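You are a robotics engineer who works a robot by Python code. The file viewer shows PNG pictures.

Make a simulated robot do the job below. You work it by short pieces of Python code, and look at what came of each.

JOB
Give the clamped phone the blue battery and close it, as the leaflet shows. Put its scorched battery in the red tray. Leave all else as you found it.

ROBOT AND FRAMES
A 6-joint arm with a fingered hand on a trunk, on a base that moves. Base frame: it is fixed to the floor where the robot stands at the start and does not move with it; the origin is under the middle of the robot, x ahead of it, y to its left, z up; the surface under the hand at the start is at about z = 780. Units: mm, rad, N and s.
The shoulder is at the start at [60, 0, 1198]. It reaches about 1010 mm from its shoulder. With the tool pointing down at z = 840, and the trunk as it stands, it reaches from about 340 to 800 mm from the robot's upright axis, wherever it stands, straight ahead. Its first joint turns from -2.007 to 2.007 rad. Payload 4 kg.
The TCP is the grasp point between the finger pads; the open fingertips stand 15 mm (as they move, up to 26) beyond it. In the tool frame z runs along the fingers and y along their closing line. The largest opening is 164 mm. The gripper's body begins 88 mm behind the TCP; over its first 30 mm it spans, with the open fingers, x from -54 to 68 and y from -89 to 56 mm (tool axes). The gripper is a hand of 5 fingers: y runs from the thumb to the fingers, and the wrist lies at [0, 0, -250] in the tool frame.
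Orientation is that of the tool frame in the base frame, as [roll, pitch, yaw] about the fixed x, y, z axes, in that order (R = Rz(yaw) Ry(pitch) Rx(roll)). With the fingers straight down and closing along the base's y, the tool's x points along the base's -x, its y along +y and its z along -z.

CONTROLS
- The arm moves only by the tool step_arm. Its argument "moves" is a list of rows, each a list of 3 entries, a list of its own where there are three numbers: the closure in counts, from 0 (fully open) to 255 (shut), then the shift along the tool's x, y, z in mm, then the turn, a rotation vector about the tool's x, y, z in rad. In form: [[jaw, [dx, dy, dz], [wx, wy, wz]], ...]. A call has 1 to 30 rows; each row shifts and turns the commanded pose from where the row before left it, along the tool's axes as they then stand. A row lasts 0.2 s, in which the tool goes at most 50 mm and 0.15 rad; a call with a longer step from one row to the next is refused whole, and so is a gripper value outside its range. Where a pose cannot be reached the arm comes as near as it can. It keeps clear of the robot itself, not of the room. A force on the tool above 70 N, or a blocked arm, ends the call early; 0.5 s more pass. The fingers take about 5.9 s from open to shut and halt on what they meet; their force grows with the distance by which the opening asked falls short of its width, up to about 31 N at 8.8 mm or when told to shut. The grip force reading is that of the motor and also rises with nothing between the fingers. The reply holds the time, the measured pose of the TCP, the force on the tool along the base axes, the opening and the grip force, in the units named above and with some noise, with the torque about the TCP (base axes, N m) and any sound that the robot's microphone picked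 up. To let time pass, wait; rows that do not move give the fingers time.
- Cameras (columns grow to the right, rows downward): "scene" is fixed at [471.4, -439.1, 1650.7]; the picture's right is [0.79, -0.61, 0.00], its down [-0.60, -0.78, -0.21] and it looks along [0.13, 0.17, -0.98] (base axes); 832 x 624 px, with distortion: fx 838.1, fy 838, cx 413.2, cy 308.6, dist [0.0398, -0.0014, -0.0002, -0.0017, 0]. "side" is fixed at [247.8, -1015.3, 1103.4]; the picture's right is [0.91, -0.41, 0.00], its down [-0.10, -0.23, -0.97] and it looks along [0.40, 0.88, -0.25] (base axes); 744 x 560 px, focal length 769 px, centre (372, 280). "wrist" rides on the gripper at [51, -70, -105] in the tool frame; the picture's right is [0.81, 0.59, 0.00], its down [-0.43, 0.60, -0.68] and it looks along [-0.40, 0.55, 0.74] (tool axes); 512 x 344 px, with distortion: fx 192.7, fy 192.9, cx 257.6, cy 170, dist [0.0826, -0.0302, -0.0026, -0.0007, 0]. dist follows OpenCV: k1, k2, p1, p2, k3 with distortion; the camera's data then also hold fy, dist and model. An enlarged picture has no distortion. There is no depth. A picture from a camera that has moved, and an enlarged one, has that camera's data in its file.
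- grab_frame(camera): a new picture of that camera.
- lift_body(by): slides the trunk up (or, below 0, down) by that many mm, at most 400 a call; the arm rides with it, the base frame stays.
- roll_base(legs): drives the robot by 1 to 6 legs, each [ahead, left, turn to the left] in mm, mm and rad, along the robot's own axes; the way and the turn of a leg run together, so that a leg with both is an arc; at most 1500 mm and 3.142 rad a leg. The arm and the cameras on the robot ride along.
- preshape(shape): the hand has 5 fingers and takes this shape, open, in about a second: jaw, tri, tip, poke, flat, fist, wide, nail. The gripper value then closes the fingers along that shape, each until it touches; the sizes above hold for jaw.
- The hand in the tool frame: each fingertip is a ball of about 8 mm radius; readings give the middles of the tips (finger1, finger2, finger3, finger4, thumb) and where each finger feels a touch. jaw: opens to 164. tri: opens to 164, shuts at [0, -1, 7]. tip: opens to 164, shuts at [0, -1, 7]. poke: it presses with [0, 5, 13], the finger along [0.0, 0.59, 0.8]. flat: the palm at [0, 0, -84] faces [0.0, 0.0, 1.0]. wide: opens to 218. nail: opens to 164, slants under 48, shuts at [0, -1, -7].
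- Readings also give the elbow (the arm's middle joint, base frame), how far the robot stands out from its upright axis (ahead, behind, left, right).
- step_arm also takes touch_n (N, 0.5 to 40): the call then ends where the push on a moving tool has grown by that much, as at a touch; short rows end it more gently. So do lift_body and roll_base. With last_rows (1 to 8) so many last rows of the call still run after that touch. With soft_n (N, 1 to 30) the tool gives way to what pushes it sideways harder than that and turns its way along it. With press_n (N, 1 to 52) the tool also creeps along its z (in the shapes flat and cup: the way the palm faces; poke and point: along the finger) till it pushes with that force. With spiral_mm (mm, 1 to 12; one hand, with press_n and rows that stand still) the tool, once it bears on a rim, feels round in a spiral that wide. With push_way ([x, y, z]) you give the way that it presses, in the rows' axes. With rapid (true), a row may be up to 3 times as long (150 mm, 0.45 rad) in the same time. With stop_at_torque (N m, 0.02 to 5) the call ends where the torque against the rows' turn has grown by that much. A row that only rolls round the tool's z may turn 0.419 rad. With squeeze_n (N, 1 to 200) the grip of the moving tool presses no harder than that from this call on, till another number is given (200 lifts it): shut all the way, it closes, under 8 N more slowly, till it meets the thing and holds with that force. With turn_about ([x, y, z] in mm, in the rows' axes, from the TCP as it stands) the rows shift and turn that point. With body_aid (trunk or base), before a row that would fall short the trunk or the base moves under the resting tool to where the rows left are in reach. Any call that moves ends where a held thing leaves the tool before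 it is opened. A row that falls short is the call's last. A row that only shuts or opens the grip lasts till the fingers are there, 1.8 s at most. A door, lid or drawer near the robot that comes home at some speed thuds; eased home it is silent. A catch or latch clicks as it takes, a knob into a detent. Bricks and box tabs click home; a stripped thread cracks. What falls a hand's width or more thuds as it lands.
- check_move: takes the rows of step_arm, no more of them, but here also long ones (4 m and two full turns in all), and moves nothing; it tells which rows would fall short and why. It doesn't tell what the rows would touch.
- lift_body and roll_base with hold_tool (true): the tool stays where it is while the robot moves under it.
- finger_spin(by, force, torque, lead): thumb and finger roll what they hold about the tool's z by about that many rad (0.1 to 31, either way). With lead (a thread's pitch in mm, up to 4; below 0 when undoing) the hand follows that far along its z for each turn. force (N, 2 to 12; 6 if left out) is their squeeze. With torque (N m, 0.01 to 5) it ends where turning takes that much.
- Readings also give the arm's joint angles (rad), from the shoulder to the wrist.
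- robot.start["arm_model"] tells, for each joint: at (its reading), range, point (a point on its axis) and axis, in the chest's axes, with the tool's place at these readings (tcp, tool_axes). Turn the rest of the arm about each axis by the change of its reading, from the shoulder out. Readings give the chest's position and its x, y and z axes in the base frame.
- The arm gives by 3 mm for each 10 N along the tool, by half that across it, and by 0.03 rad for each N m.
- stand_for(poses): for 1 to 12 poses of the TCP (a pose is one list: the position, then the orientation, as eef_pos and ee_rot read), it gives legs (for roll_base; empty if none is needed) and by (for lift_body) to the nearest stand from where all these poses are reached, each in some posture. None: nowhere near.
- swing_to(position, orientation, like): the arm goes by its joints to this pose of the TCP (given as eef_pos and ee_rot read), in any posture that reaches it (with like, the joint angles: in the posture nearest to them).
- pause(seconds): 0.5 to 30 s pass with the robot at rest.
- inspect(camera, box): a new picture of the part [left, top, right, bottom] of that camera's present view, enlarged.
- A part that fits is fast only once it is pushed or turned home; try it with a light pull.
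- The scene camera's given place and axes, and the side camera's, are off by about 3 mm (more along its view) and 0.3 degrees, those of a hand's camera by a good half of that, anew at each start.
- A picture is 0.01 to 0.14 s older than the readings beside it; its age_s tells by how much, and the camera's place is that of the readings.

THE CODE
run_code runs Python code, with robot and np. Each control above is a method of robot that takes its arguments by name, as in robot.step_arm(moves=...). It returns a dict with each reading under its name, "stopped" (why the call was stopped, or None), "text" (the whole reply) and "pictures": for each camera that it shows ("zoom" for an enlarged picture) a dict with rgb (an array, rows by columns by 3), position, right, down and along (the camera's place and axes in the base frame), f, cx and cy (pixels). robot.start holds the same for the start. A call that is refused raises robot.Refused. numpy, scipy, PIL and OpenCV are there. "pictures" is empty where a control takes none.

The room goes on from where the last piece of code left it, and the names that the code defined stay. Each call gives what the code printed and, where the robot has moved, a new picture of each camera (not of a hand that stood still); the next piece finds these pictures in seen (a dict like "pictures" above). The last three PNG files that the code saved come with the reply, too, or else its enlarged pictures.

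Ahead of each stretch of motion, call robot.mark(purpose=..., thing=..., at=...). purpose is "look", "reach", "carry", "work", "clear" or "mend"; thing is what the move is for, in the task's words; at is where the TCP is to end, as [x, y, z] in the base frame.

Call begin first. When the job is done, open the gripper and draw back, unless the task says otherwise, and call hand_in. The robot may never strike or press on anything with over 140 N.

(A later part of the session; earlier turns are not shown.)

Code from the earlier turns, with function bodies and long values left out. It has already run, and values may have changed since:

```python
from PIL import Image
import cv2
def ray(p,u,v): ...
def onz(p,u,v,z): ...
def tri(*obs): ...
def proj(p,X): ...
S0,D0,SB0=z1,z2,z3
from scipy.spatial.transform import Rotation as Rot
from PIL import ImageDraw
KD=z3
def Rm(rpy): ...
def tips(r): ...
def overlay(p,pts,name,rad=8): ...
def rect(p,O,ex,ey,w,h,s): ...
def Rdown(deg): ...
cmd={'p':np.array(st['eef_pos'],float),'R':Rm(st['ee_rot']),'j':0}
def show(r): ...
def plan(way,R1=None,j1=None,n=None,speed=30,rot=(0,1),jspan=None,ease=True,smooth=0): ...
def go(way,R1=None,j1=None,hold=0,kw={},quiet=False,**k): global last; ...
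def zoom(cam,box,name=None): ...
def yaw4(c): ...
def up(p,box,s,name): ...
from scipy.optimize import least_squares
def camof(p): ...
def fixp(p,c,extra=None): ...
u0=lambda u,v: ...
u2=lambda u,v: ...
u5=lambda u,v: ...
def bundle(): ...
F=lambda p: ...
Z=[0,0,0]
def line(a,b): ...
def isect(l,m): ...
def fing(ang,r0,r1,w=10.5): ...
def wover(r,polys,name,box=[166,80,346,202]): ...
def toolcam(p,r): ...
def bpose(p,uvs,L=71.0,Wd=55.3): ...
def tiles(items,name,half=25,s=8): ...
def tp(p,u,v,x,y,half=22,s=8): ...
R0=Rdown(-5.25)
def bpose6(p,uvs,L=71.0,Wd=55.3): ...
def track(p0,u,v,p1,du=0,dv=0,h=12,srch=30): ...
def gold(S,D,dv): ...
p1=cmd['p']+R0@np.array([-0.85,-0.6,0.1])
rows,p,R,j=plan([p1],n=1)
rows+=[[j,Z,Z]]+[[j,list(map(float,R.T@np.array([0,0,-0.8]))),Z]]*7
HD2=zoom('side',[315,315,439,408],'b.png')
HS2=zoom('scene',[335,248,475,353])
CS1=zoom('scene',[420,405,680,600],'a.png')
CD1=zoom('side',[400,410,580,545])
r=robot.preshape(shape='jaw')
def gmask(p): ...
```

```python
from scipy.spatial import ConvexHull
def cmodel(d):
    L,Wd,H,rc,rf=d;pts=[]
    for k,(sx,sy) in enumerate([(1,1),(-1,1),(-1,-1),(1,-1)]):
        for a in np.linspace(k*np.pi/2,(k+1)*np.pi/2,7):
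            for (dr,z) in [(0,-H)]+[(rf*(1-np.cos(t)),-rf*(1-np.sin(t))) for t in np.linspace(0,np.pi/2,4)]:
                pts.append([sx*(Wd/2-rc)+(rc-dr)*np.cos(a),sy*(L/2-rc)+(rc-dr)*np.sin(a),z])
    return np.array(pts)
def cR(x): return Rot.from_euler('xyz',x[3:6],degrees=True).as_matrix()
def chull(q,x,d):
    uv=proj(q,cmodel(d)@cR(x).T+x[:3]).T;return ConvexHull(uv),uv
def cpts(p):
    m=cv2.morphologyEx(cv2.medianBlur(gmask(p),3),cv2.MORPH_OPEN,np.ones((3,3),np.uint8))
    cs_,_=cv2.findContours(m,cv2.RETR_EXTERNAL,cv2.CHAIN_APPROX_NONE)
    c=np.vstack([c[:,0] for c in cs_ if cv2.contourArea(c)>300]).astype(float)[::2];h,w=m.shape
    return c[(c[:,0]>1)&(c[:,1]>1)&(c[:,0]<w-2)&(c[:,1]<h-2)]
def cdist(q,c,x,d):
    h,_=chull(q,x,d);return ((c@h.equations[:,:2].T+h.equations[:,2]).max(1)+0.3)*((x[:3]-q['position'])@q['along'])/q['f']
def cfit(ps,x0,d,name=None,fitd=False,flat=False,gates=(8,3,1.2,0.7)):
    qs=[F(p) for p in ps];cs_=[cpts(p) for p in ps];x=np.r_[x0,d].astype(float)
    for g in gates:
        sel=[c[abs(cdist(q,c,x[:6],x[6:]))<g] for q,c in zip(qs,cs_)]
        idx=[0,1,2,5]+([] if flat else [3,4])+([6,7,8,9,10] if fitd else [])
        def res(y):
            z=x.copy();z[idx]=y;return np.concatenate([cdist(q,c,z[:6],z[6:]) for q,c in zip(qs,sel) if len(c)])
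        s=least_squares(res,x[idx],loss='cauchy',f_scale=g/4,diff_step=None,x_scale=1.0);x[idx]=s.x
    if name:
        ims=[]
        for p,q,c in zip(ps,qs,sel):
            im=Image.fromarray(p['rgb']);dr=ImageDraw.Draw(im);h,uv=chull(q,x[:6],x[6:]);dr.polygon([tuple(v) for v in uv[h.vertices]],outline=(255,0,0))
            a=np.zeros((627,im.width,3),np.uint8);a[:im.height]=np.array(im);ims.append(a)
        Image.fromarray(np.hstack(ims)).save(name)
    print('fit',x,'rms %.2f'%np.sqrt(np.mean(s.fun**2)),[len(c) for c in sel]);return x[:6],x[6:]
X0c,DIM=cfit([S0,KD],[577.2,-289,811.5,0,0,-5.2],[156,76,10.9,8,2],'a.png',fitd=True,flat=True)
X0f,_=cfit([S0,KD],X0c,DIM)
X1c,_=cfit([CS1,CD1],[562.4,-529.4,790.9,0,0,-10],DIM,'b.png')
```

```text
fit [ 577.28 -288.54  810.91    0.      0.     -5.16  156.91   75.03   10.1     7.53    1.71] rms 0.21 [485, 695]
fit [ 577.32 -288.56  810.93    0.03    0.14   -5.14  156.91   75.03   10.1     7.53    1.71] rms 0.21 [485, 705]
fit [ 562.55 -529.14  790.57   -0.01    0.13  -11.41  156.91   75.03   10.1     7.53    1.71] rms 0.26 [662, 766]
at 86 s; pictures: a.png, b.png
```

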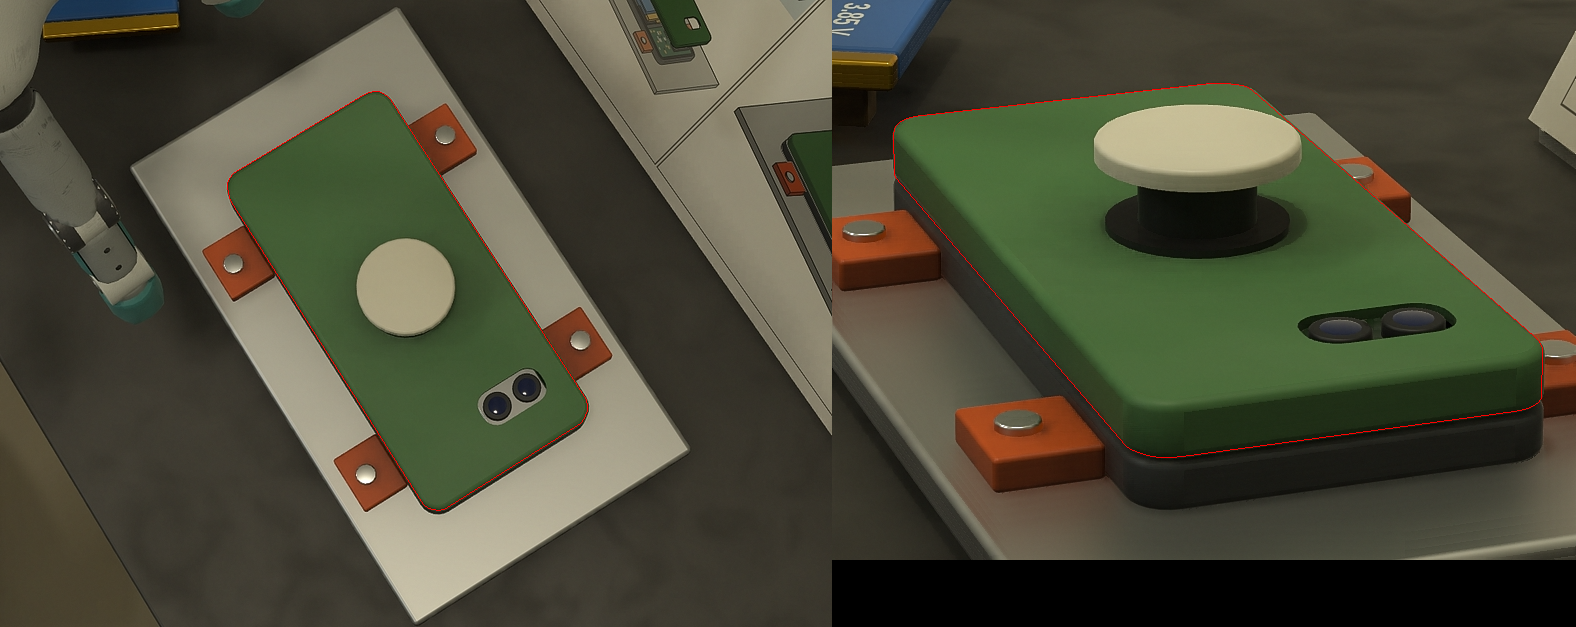

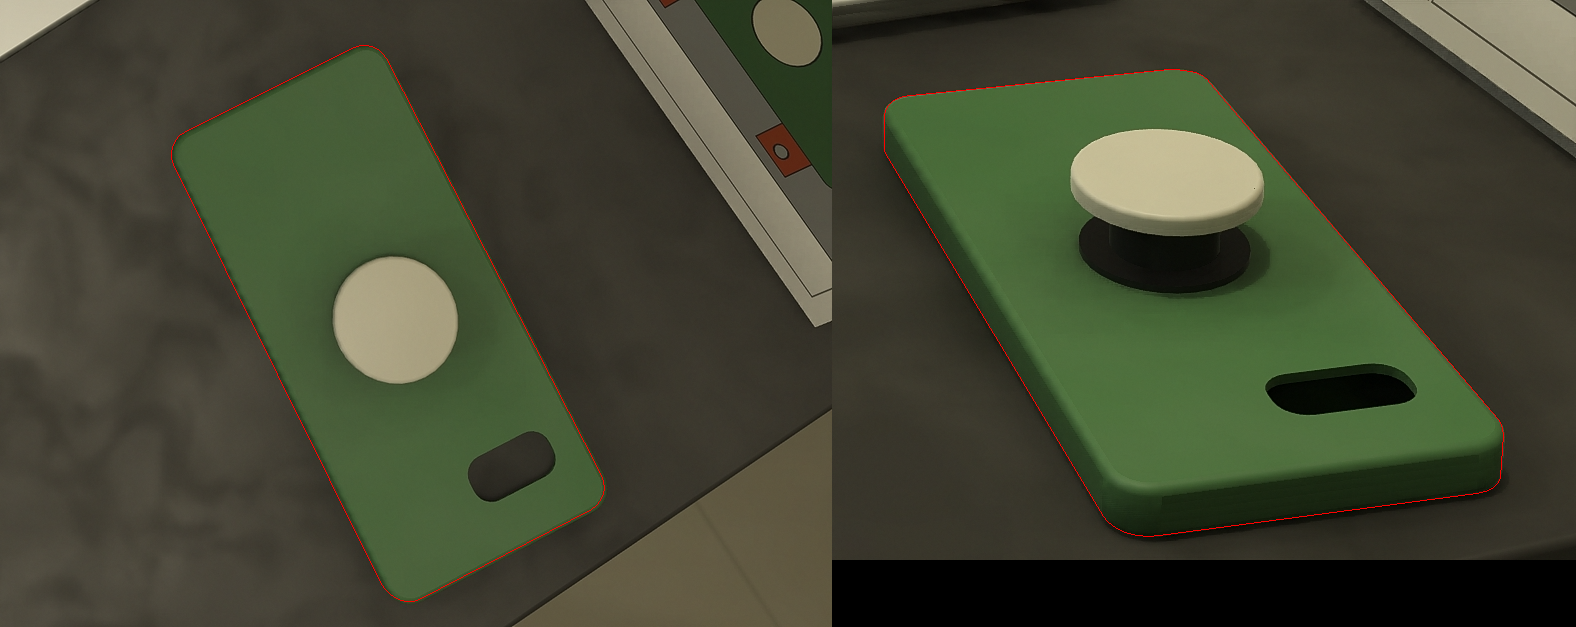

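```python
cmd['p']=np.array([575.3,-331.2,862.9])
way=[[562.5,-529.2,862],[562.5,-529.2,826]]
rows,*_=plan([[562.5,-529.2,862],[562.5,-529.2,812]],Rdown(-11.4),166,n=20,smooth=30)
c=robot.check_move(moves=rows)['text'];print(c)
assert 'every row is in reach' in c
robot.mark(purpose='reach',thing='phone cover',at=[562.5,-529.2,812.5])
r=go(way,Rdown(-11.4),166,n=20,smooth=30)
z1=zoom('side',[410,385,550,490]);overlay(F(z1),tips(r),'a.png')
kn=lambda c,z:[np.array([c[0]+18.8*np.cos(a),c[1]+18.8*np.sin(a),z]) for a in np.linspace(0,2*np.pi,40)]
z2=wover(r,[kn([562.5,-529.2],806.5)],'b.png',[176,85,336,193])
FS=zoom('scene',[320,210,500,400],'c.png')
```

```text
every row is in reach
fingertips at the last pose, as now bent (base frame): [[553.0, -439.0, 806.0], [643.0, -491.0, 806.0], [623.0, -593.0, 805.0], [518.0, -607.0, 806.0], [474.0, -510.0, 805.0]]
t: 89.9
eef_pos: [563.3, -528.5, 824.9]
ee_rot: [-3.136, 0.003, 1.378]
ft_force: [-0.7, 0.5, 0.0]
torque: [0.0, 0.0, 0.02]
gripper_width: 57.9
grip_force: 0.1
shape: jaw
fingertips: [[35.0, -11.7, 6.8], [20.8, 28.9, 7.5], [-22.2, 28.2, 5.6], [-35.1, -11.8, 7.1], [-0.3, -36.8, 5.7]]
joint angles: [0.808, 1.36, 0.0, 0.7, -0.002, 1.08, -0.614]
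elbow: [303.5, -253.9, 1233.5]
joints allow a turn about the tool's z of: [3.491, -2.269]
trunk travel left (down, up): [-726.0, 264.0]
robot x, y, heading: [-1.4, 0.7, 0.003]
stands out: [636.0, 308.0, 308.0, 599.0]
chest position: [1.1, -1.4, 1197.4]
chest axes: [[1.0, 0.0, -0.0017], [0.0, 1.0, 0.0013], [0.0017, -0.0013, 1.0]]
cmd [ 562.5 -529.2  826. ]
at 90 s; pictures: scene, wrist, side, a.png, b.png, c.png
```

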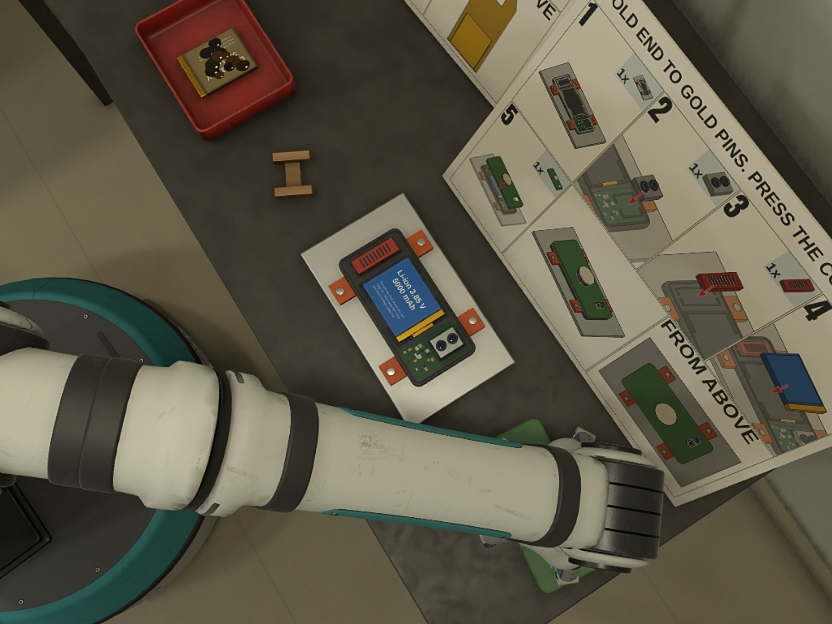

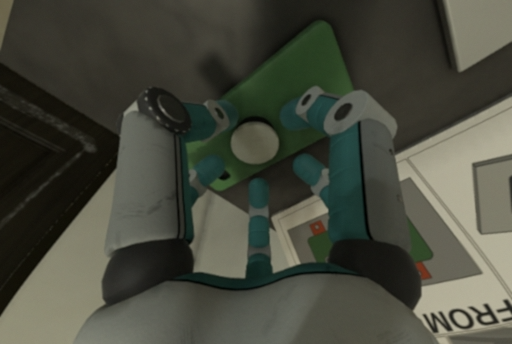

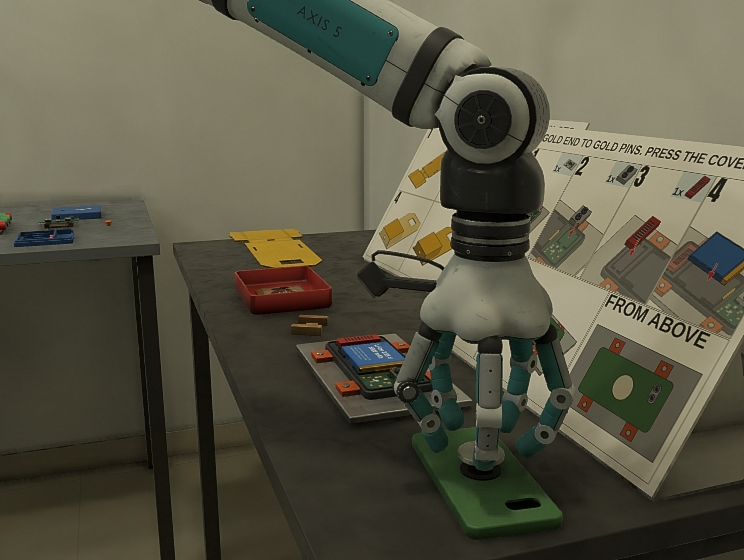

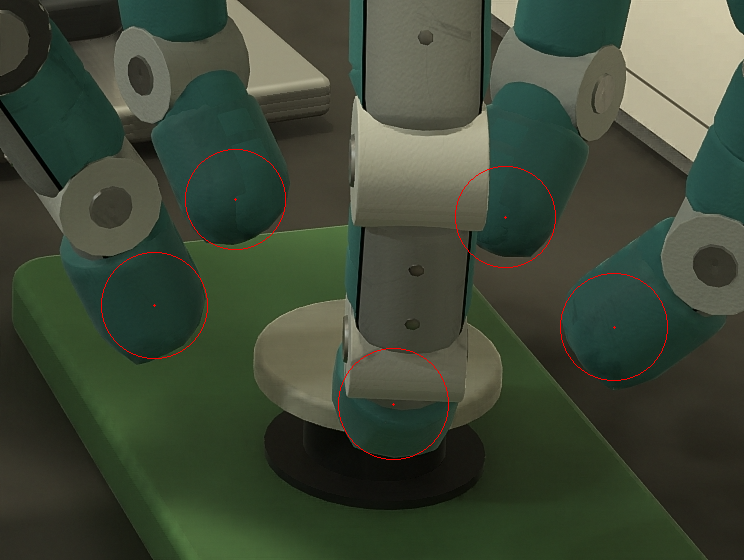

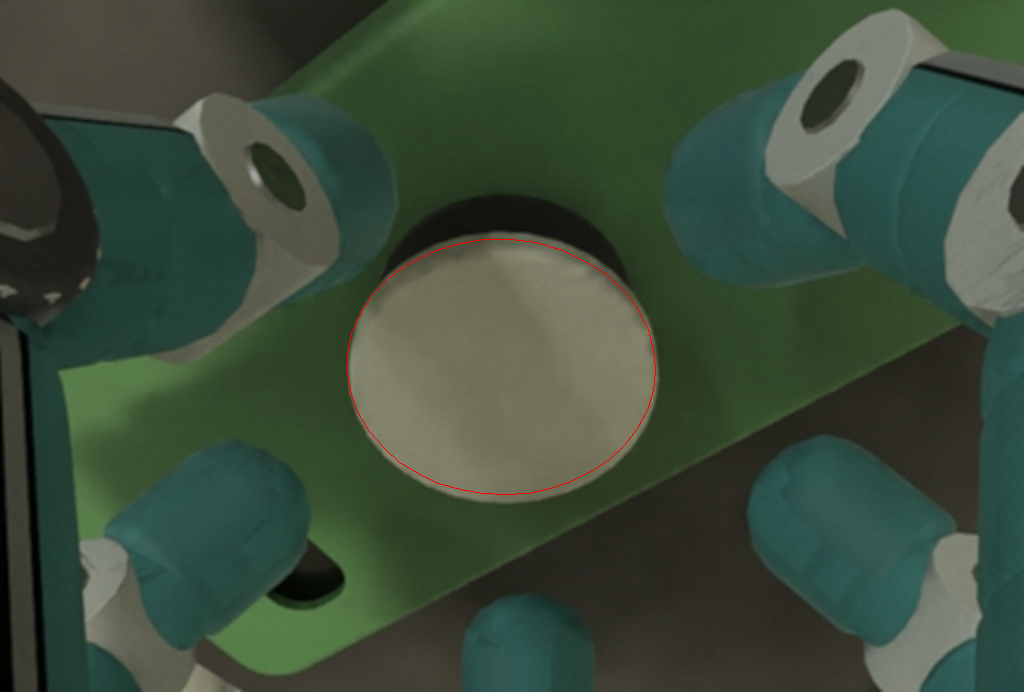

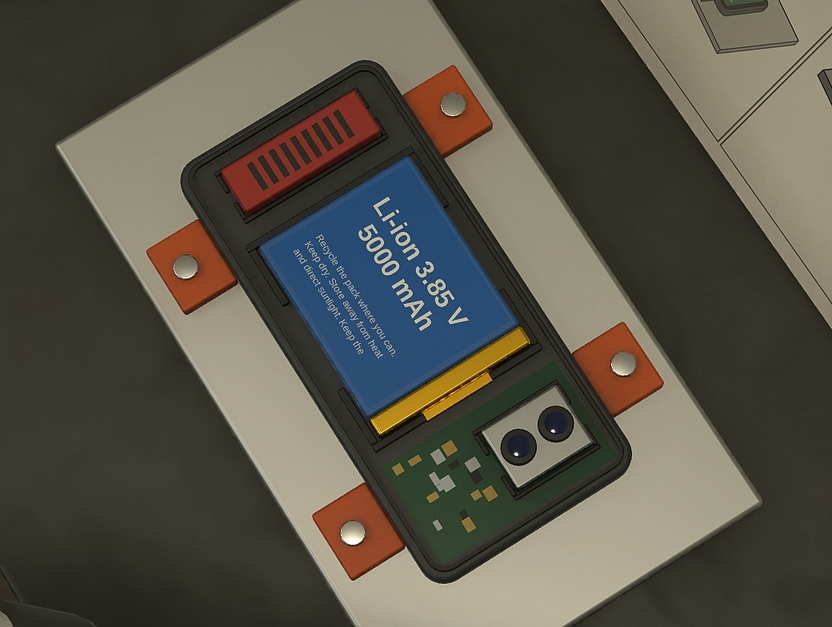

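```python
r=go([[561.8,-529.9,813.3]],j1=178,n=4,quiet=True);print(r['eef_pos'])
r=go([cmd['p']],j1=203,n=2,kw=dict(squeeze_n=14))
z1=zoom('side',[410,385,550,490]);overlay(F(z1),tips(r),'a.png')
z2=wover(r,[kn([562.5,-529.2],806.5)],'b.png',[176,85,336,193])
X2c,_=cfit([zoom('scene',[420,405,680,600]),zoom('side',[400,410,580,545])],X1c,DIM,'c.png')
```

```text
[563.4, -528.4, 812.9]
t: 93.2
eef_pos: [562.9, -527.9, 812.9]
ee_rot: [-3.138, 0.003, 1.38]
ft_force: [-0.2, -0.2, 0.9]
mean force: [-0.11, 0.07, 0.28]
torque: [-0.02, 0.04, 0.0]
gripper_width: 36.9
grip_force: 8.0
shape: jaw
fingertips: [[23.4, -8.2, 4.5], [14.5, 19.8, 6.3], [-14.8, 20.2, 5.5], [-23.0, -8.2, 5.5], [-0.1, -24.1, 5.6]]
touch: [[18.1, -4.4, 5.1], [11.0, 15.8, 5.7], [-11.3, 16.1, 6.3], [-17.7, -5.3, 6.2], [0.1, -18.4, 6.0]]
joint angles: [0.81, 1.379, 0.0, 0.696, -0.002, 1.065, -0.614]
elbow: [305.7, -255.9, 1225.5]
joints allow a turn about the tool's z of: [3.491, -2.269]
trunk travel left (down, up): [-726.0, 264.0]
robot x, y, heading: [-1.4, 0.7, 0.003]
stands out: [628.0, 308.0, 308.0, 591.0]
chest position: [1.1, -1.3, 1197.4]
chest axes: [[1.0, 0.0, -0.0017], [0.0, 1.0, 0.0013], [0.0017, -0.0013, 1.0]]
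cmd [ 561.8 -529.9  813.3]
fit [ 563.36 -526.03  791.94    0.1     0.34  -12.07  156.91   75.03   10.1     7.53    1.71] rms 0.31 [270, 542]
at 93 s; pictures: scene, wrist, side, a.png, b.png, c.png
```

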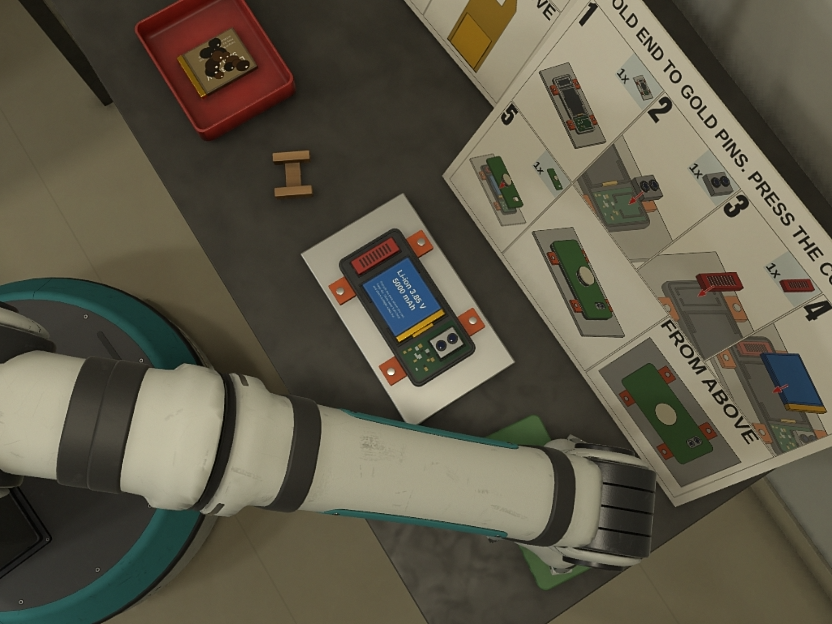

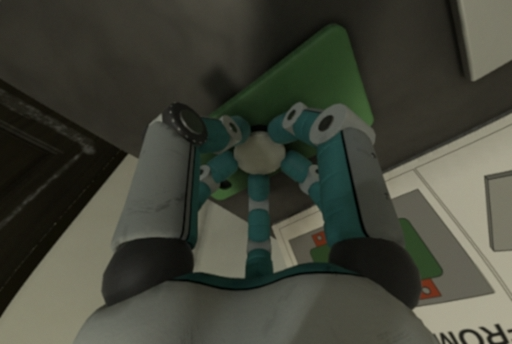

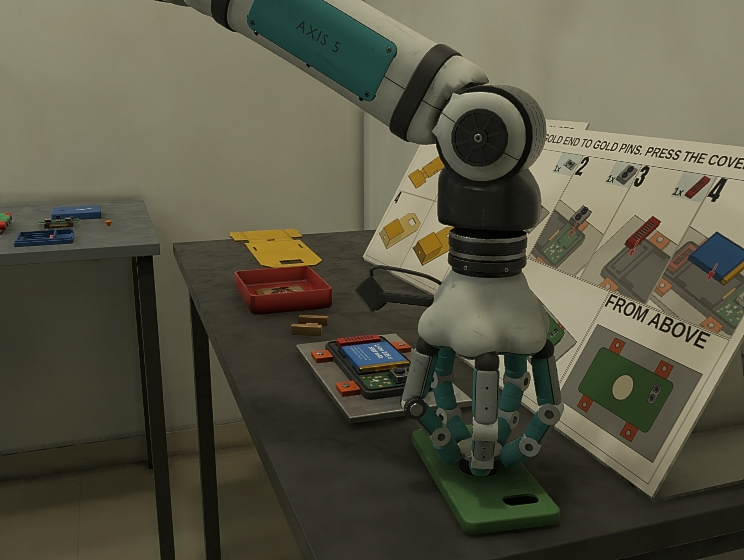

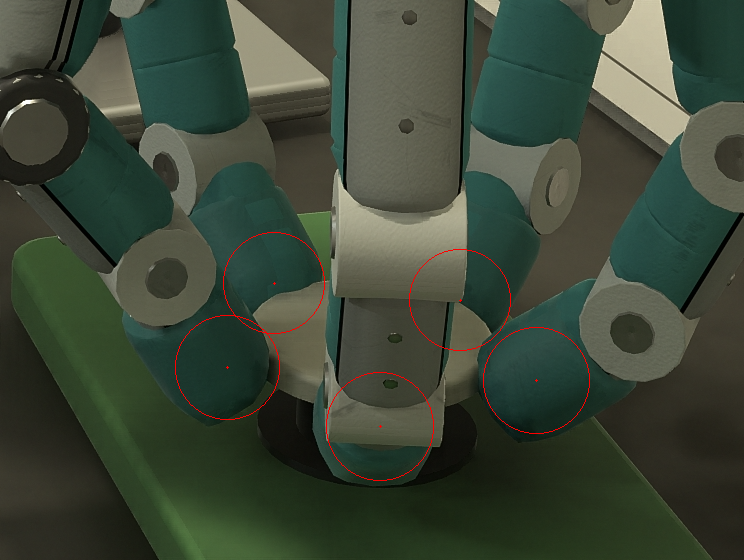

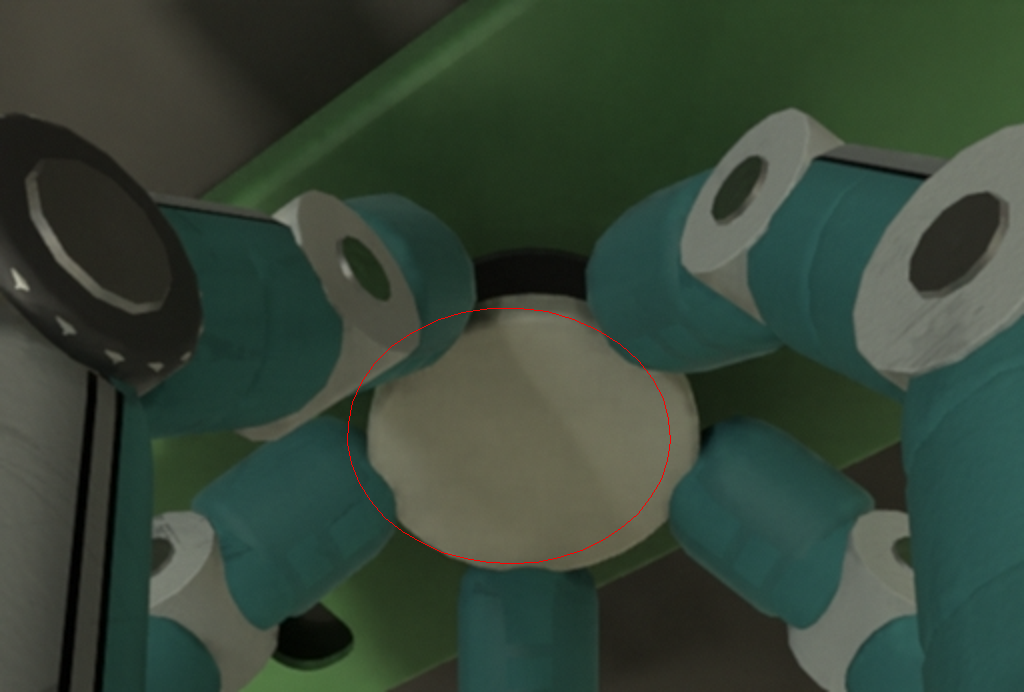

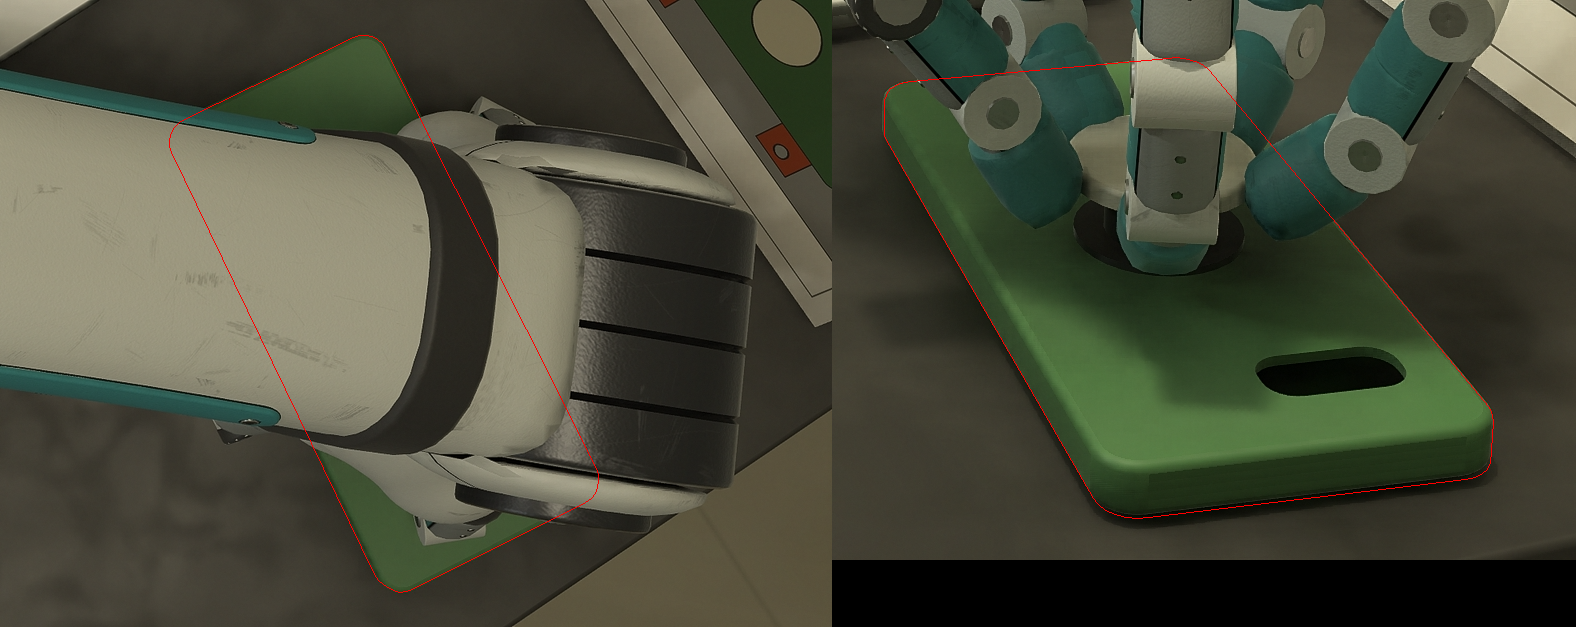

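```python
robot.mark(purpose='carry',thing='phone cover',at=[577,-289.5,832])
way=[[561.8,-529.9,860],[576.8,-289.7,860],[576.8,-289.7,845]]
r=go(way,Rdown(-4.5),j1=208,n=20,smooth=25,rot=(0.1,0.9),kw=dict(squeeze_n=14))
def cov(x0,name='a.png'):
    global CSn,CDn
    CSn=zoom('scene',[320,250,500,392]);CDn=zoom('side',[313,305,445,404])
    x,_=cfit([CSn,CDn],x0,DIM,name)
    print('to seat (long,cross,down)',R0.T@(X0f[:3]-x[:3]),'turn',X0f[3:]-x[3:]);return x
X3=cov(X0c+[0,0,13,0,0,0])
```

```text
t: 97.6
eef_pos: [577.7, -288.0, 844.6]
ee_rot: [-3.14, 0.0, 1.496]
ft_force: [0.1, 0.3, -0.2]
torque: [-0.01, -0.01, -0.01]
gripper_width: 35.4
grip_force: 13.0
shape: jaw
fingertips: [[23.4, -8.2, 4.5], [14.5, 19.8, 6.3], [-13.5, 19.9, 5.6], [-24.0, -6.7, 6.1], [-0.1, -24.1, 5.6]]
touch: [[18.5, -5.0, 4.8], [10.4, 15.1, 6.5], [-11.7, 15.6, 6.2], [-17.9, -6.1, 5.7], [1.1, -18.1, 5.8]]
joint angles: [0.51, 0.911, 0.0, 1.539, 0.0, 0.689, -0.435]
elbow: [323.6, -147.4, 1382.1]
joints allow a turn about the tool's z of: [3.316, -2.443]
trunk travel left (down, up): [-726.0, 264.0]
robot x, y, heading: [-1.4, 0.7, 0.003]
stands out: [639.0, 308.0, 308.0, 354.0]
chest position: [3.6, 0.2, 1198.5]
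chest axes: [[1.0, 0.0, -0.0018], [0.0, 1.0, 0.0004], [0.0018, -0.0004, 1.0]]
cmd [ 576.8 -289.7  845. ]
fit [ 577.84 -287.48  823.86   -0.06    0.28   -6.06  156.91   75.03   10.1     7.53    1.71] rms 0.21 [400, 389]
to seat (long,cross,down) [-1.12 -0.42 12.93] turn [ 0.09 -0.14  0.92]
at 98 s; pictures: scene, wrist, side, a.png
```

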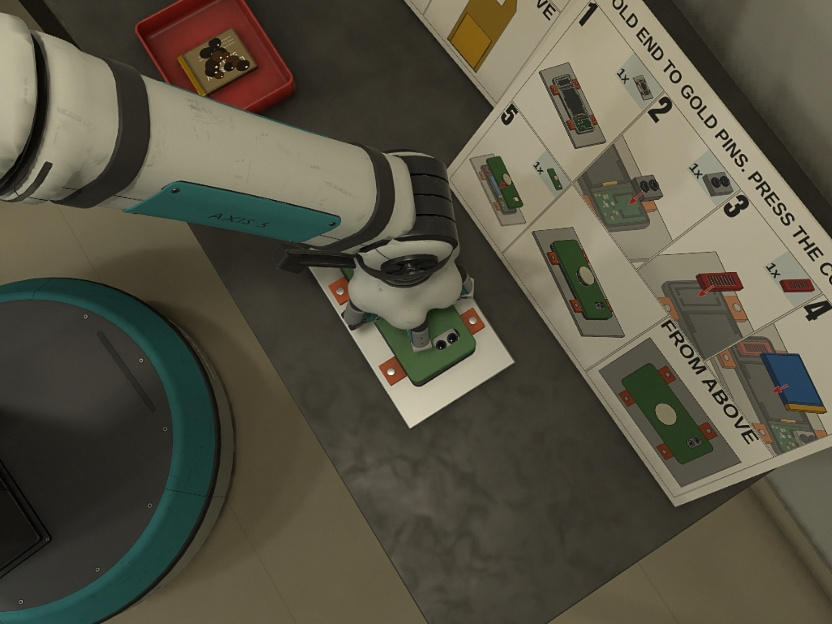

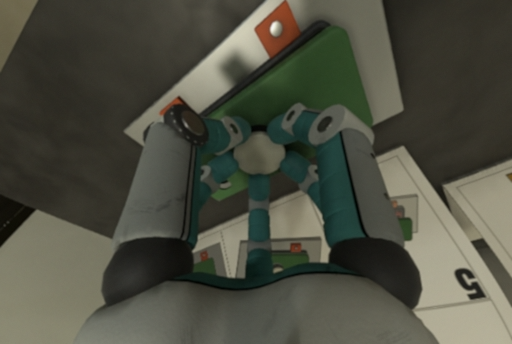

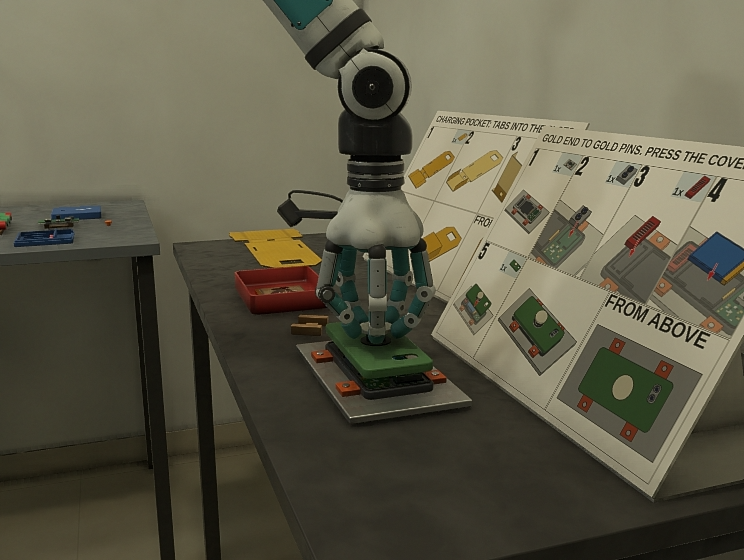

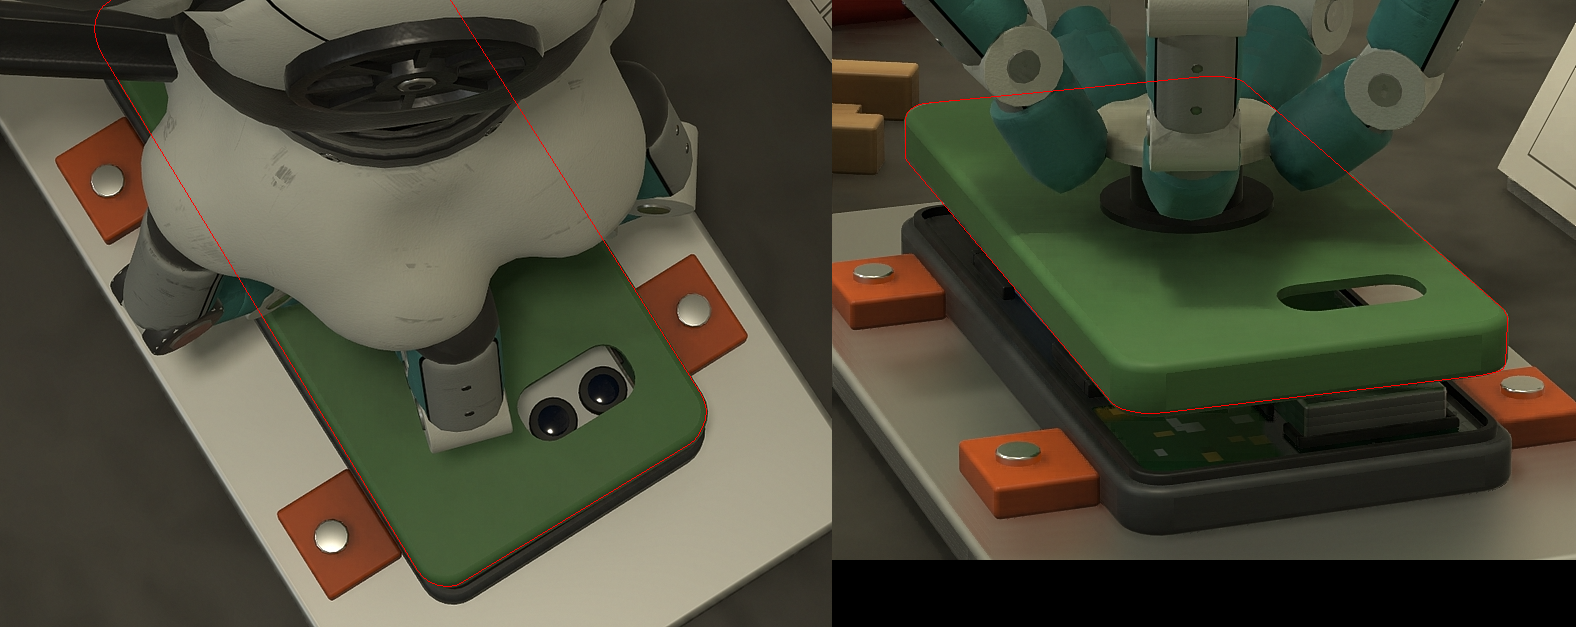

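```python
hy=-4.5+0.95
r=go([cmd['p']+R0@np.array([-1.1,-0.42,9.3])],Rdown(hy),n=5,quiet=True);print(r['eef_pos'],r['ee_rot'],r['ft_force'],r['grip_force'])
X3=cov(X0c+[0,0,3.6,0,0,0])
```

```text
[577.3, -288.9, 837.0] [-3.139, -0.001, 1.505] [0.1, -0.4, 0.4] 12.3
fit [ 578.   -288.14  814.86    0.06    0.57   -6.21  156.91   75.03   10.1     7.53    1.71] rms 0.27 [391, 432]
to seat (long,cross,down) [-0.49 -0.64  3.92] turn [-0.03 -0.43  1.07]
at 99 s; pictures: scene, wrist, side, a.png
```

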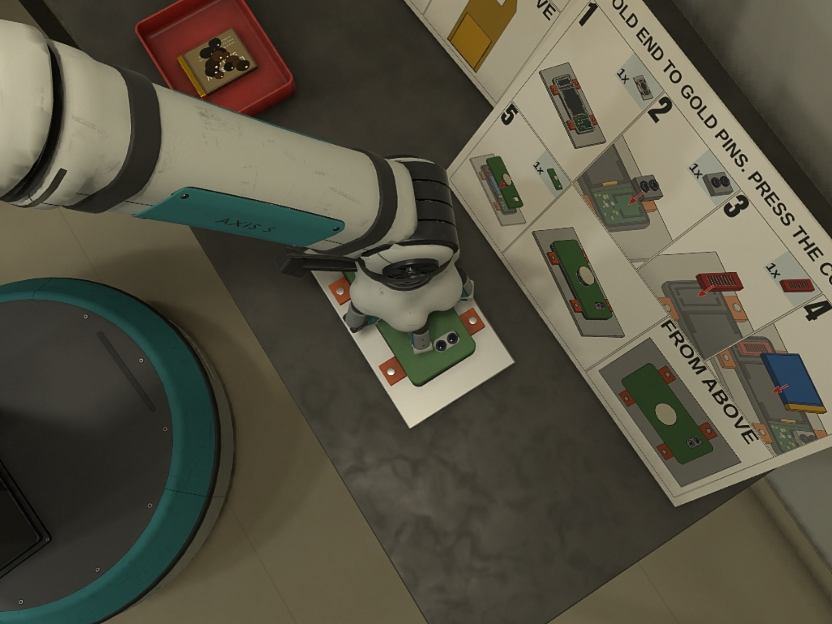

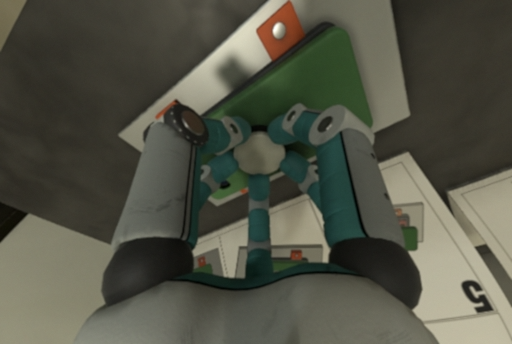

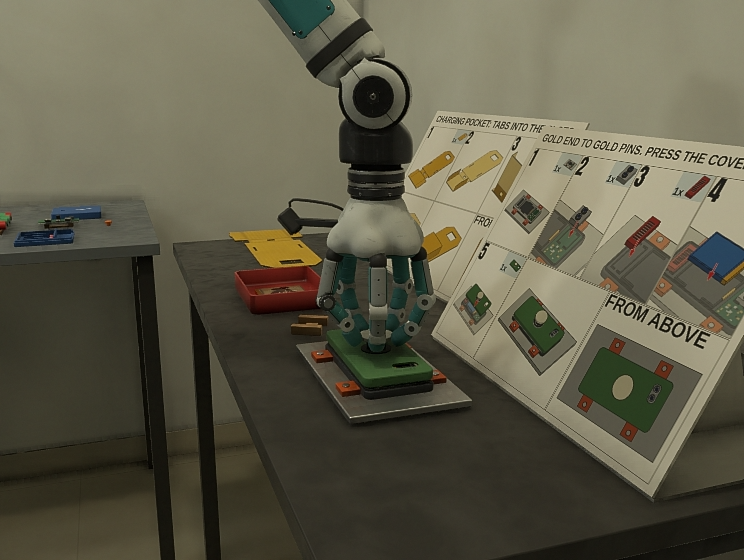

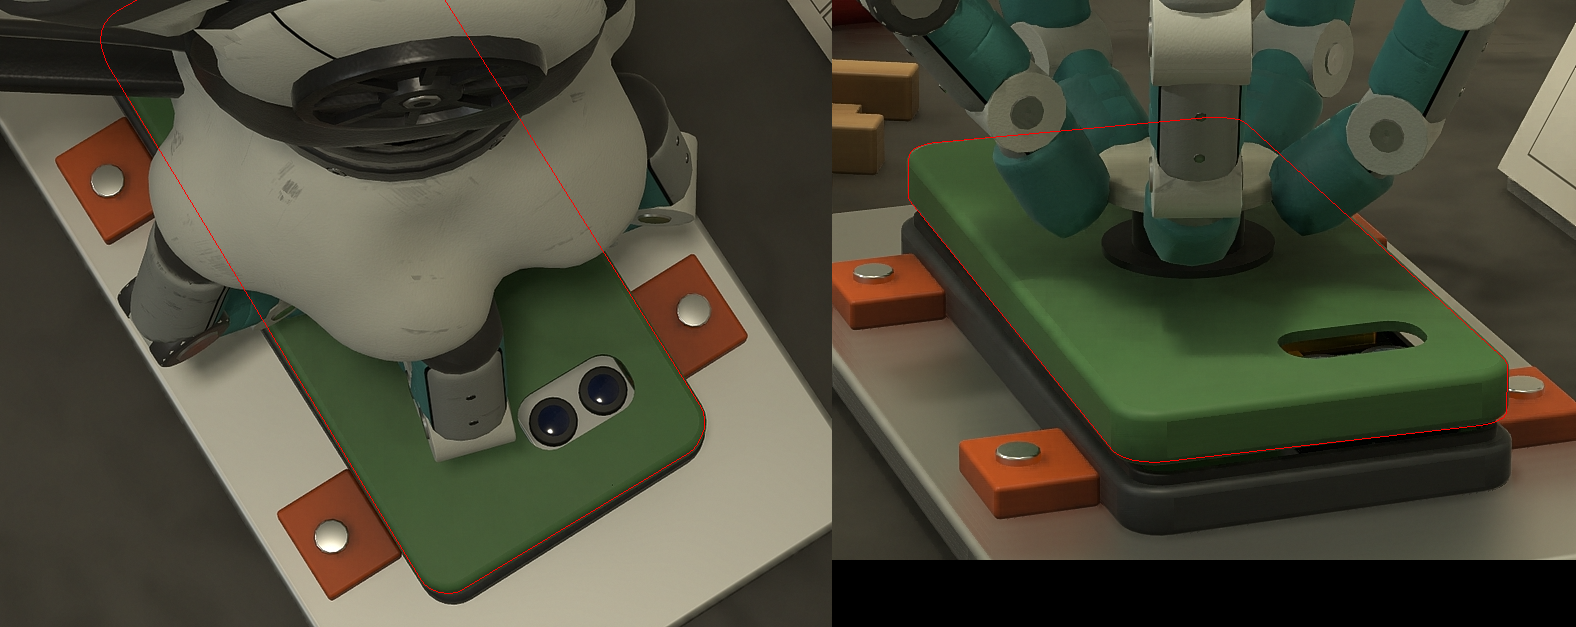

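```python
hy+=1.15
r=go([cmd['p']+R0@np.array([-0.45,-0.6,0.7])],Rdown(hy),n=2,quiet=True);print(r['eef_pos'],r['ee_rot'],r['ft_force'],r['grip_force'])
X3=cov(X0c+[0,0,3.2,0,0,0])
```

```text
[576.0, -290.2, 834.1] [-3.136, -0.002, 1.527] [0.5, -0.7, 0.2] 12.6
fit [ 576.84 -288.72  813.35    0.33    0.16   -4.67  156.91   75.03   10.1     7.53    1.71] rms 0.19 [386, 501]
to seat (long,cross,down) [0.2  0.46 2.42] turn [-0.31 -0.02 -0.48]
at 100 s; pictures: scene, wrist, side, a.png
```

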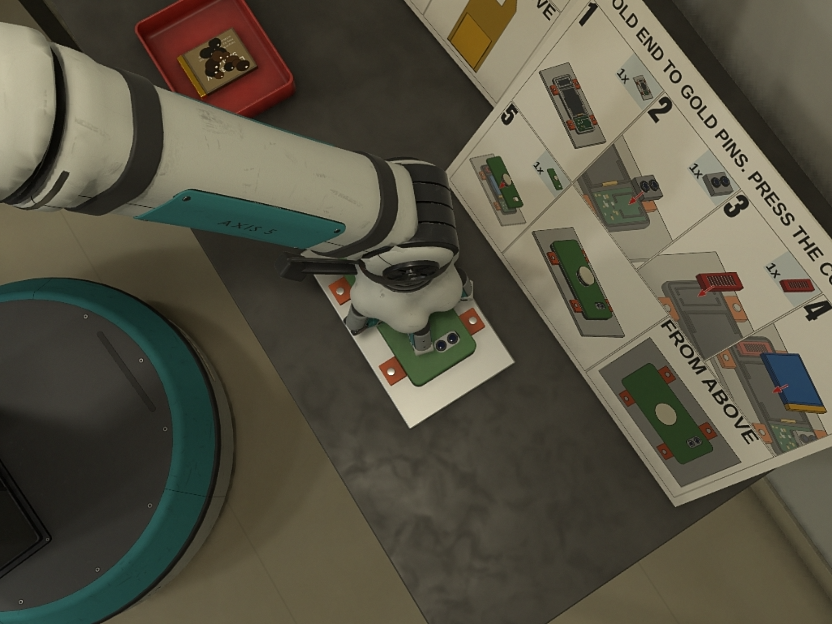

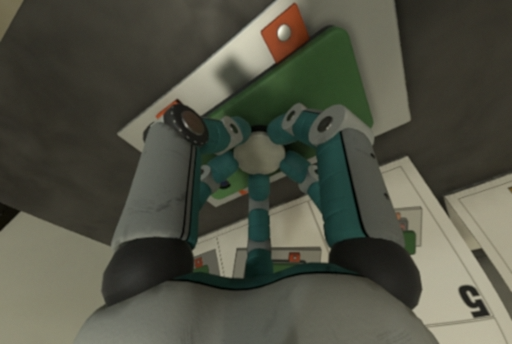

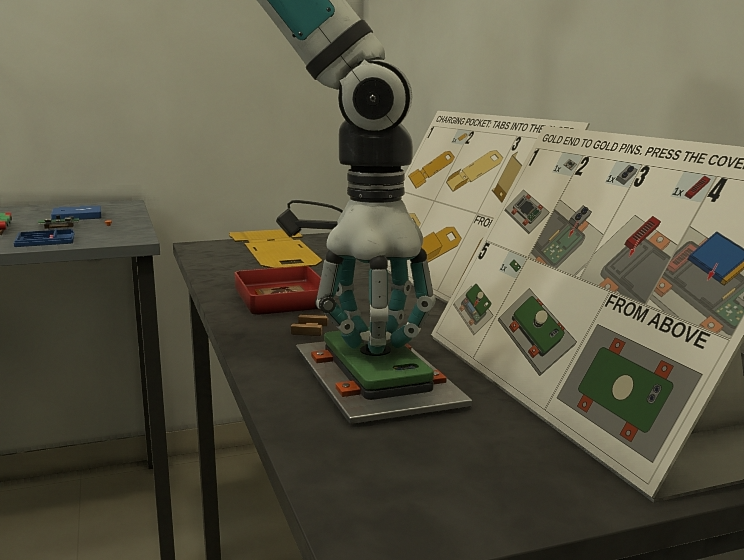

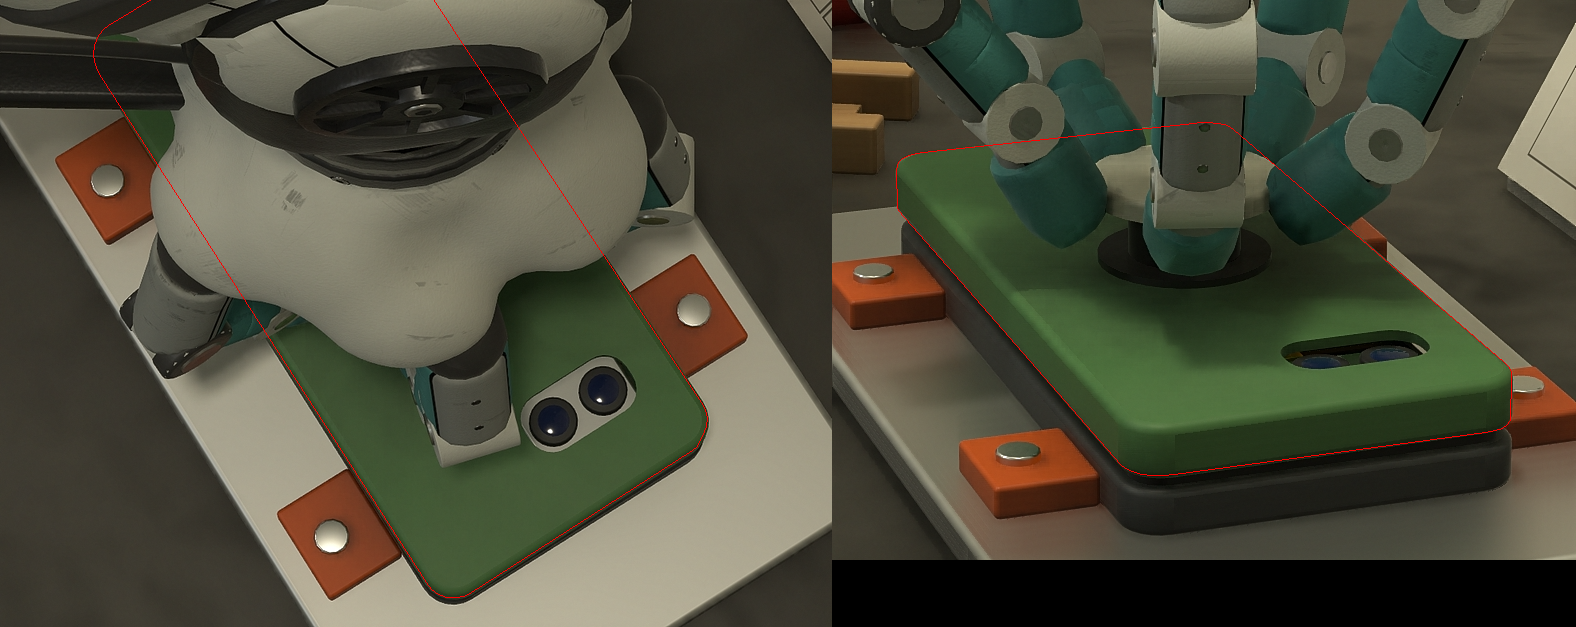

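```python
hy-=0.3
robot.mark(purpose='work',thing='phone cover',at=[576.5,-290,831])
r=go([cmd['p']+R0@np.array([0.1,0.3,0.3])],Rdown(hy),n=1,hold=5,kw=dict(press_n=4))
X3=cov(X0c+[0,0,1,0,0,0])
```

```text
t: 101.6
eef_pos: [577.2, -289.0, 831.3]
ee_rot: [-3.137, 0.0, 1.527]
ft_force: [1.8, 0.8, 3.4]
mean force: [0.81, 0.39, 2.75]
torque: [0.0, 0.02, -0.01]
gripper_width: 35.5
grip_force: 13.6
shape: jaw
fingertips: [[23.0, -7.0, 4.7], [14.5, 19.8, 6.3], [-14.1, 20.3, 5.6], [-22.3, -6.5, 6.5], [0.0, -23.5, 5.9]]
touch: [[18.3, -6.1, 5.6], [10.6, 15.8, 5.7], [-11.4, 17.0, 6.2], [-17.8, -6.4, 5.9], [1.1, -18.6, 5.4]]
joint angles: [0.511, 0.942, 0.0, 1.524, -0.002, 0.677, -0.468]
elbow: [330.7, -150.4, 1378.3]
joints allow a turn about the tool's z of: [3.491, -2.443]
trunk travel left (down, up): [-726.0, 264.0]
robot x, y, heading: [-1.4, 0.7, 0.003]
stands out: [639.0, 308.0, 308.0, 356.0]
chest position: [3.5, 0.5, 1198.6]
chest axes: [[1.0, 0.0001, -0.0016], [-0.0001, 1.0, 0.0001], [0.0016, -0.0001, 1.0]]
heard: snap
cmd [ 577.2 -289.   831.3]
fit [ 577.34 -288.66  810.9    -0.06    0.27   -4.86  156.91   75.03   10.1     7.53    1.71] rms 0.21 [383, 490]
to seat (long,cross,down) [ 0.1  -0.04 -0.03] turn [ 0.09 -0.14 -0.28]
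at 102 s; pictures: scene, wrist, side, a.png
```

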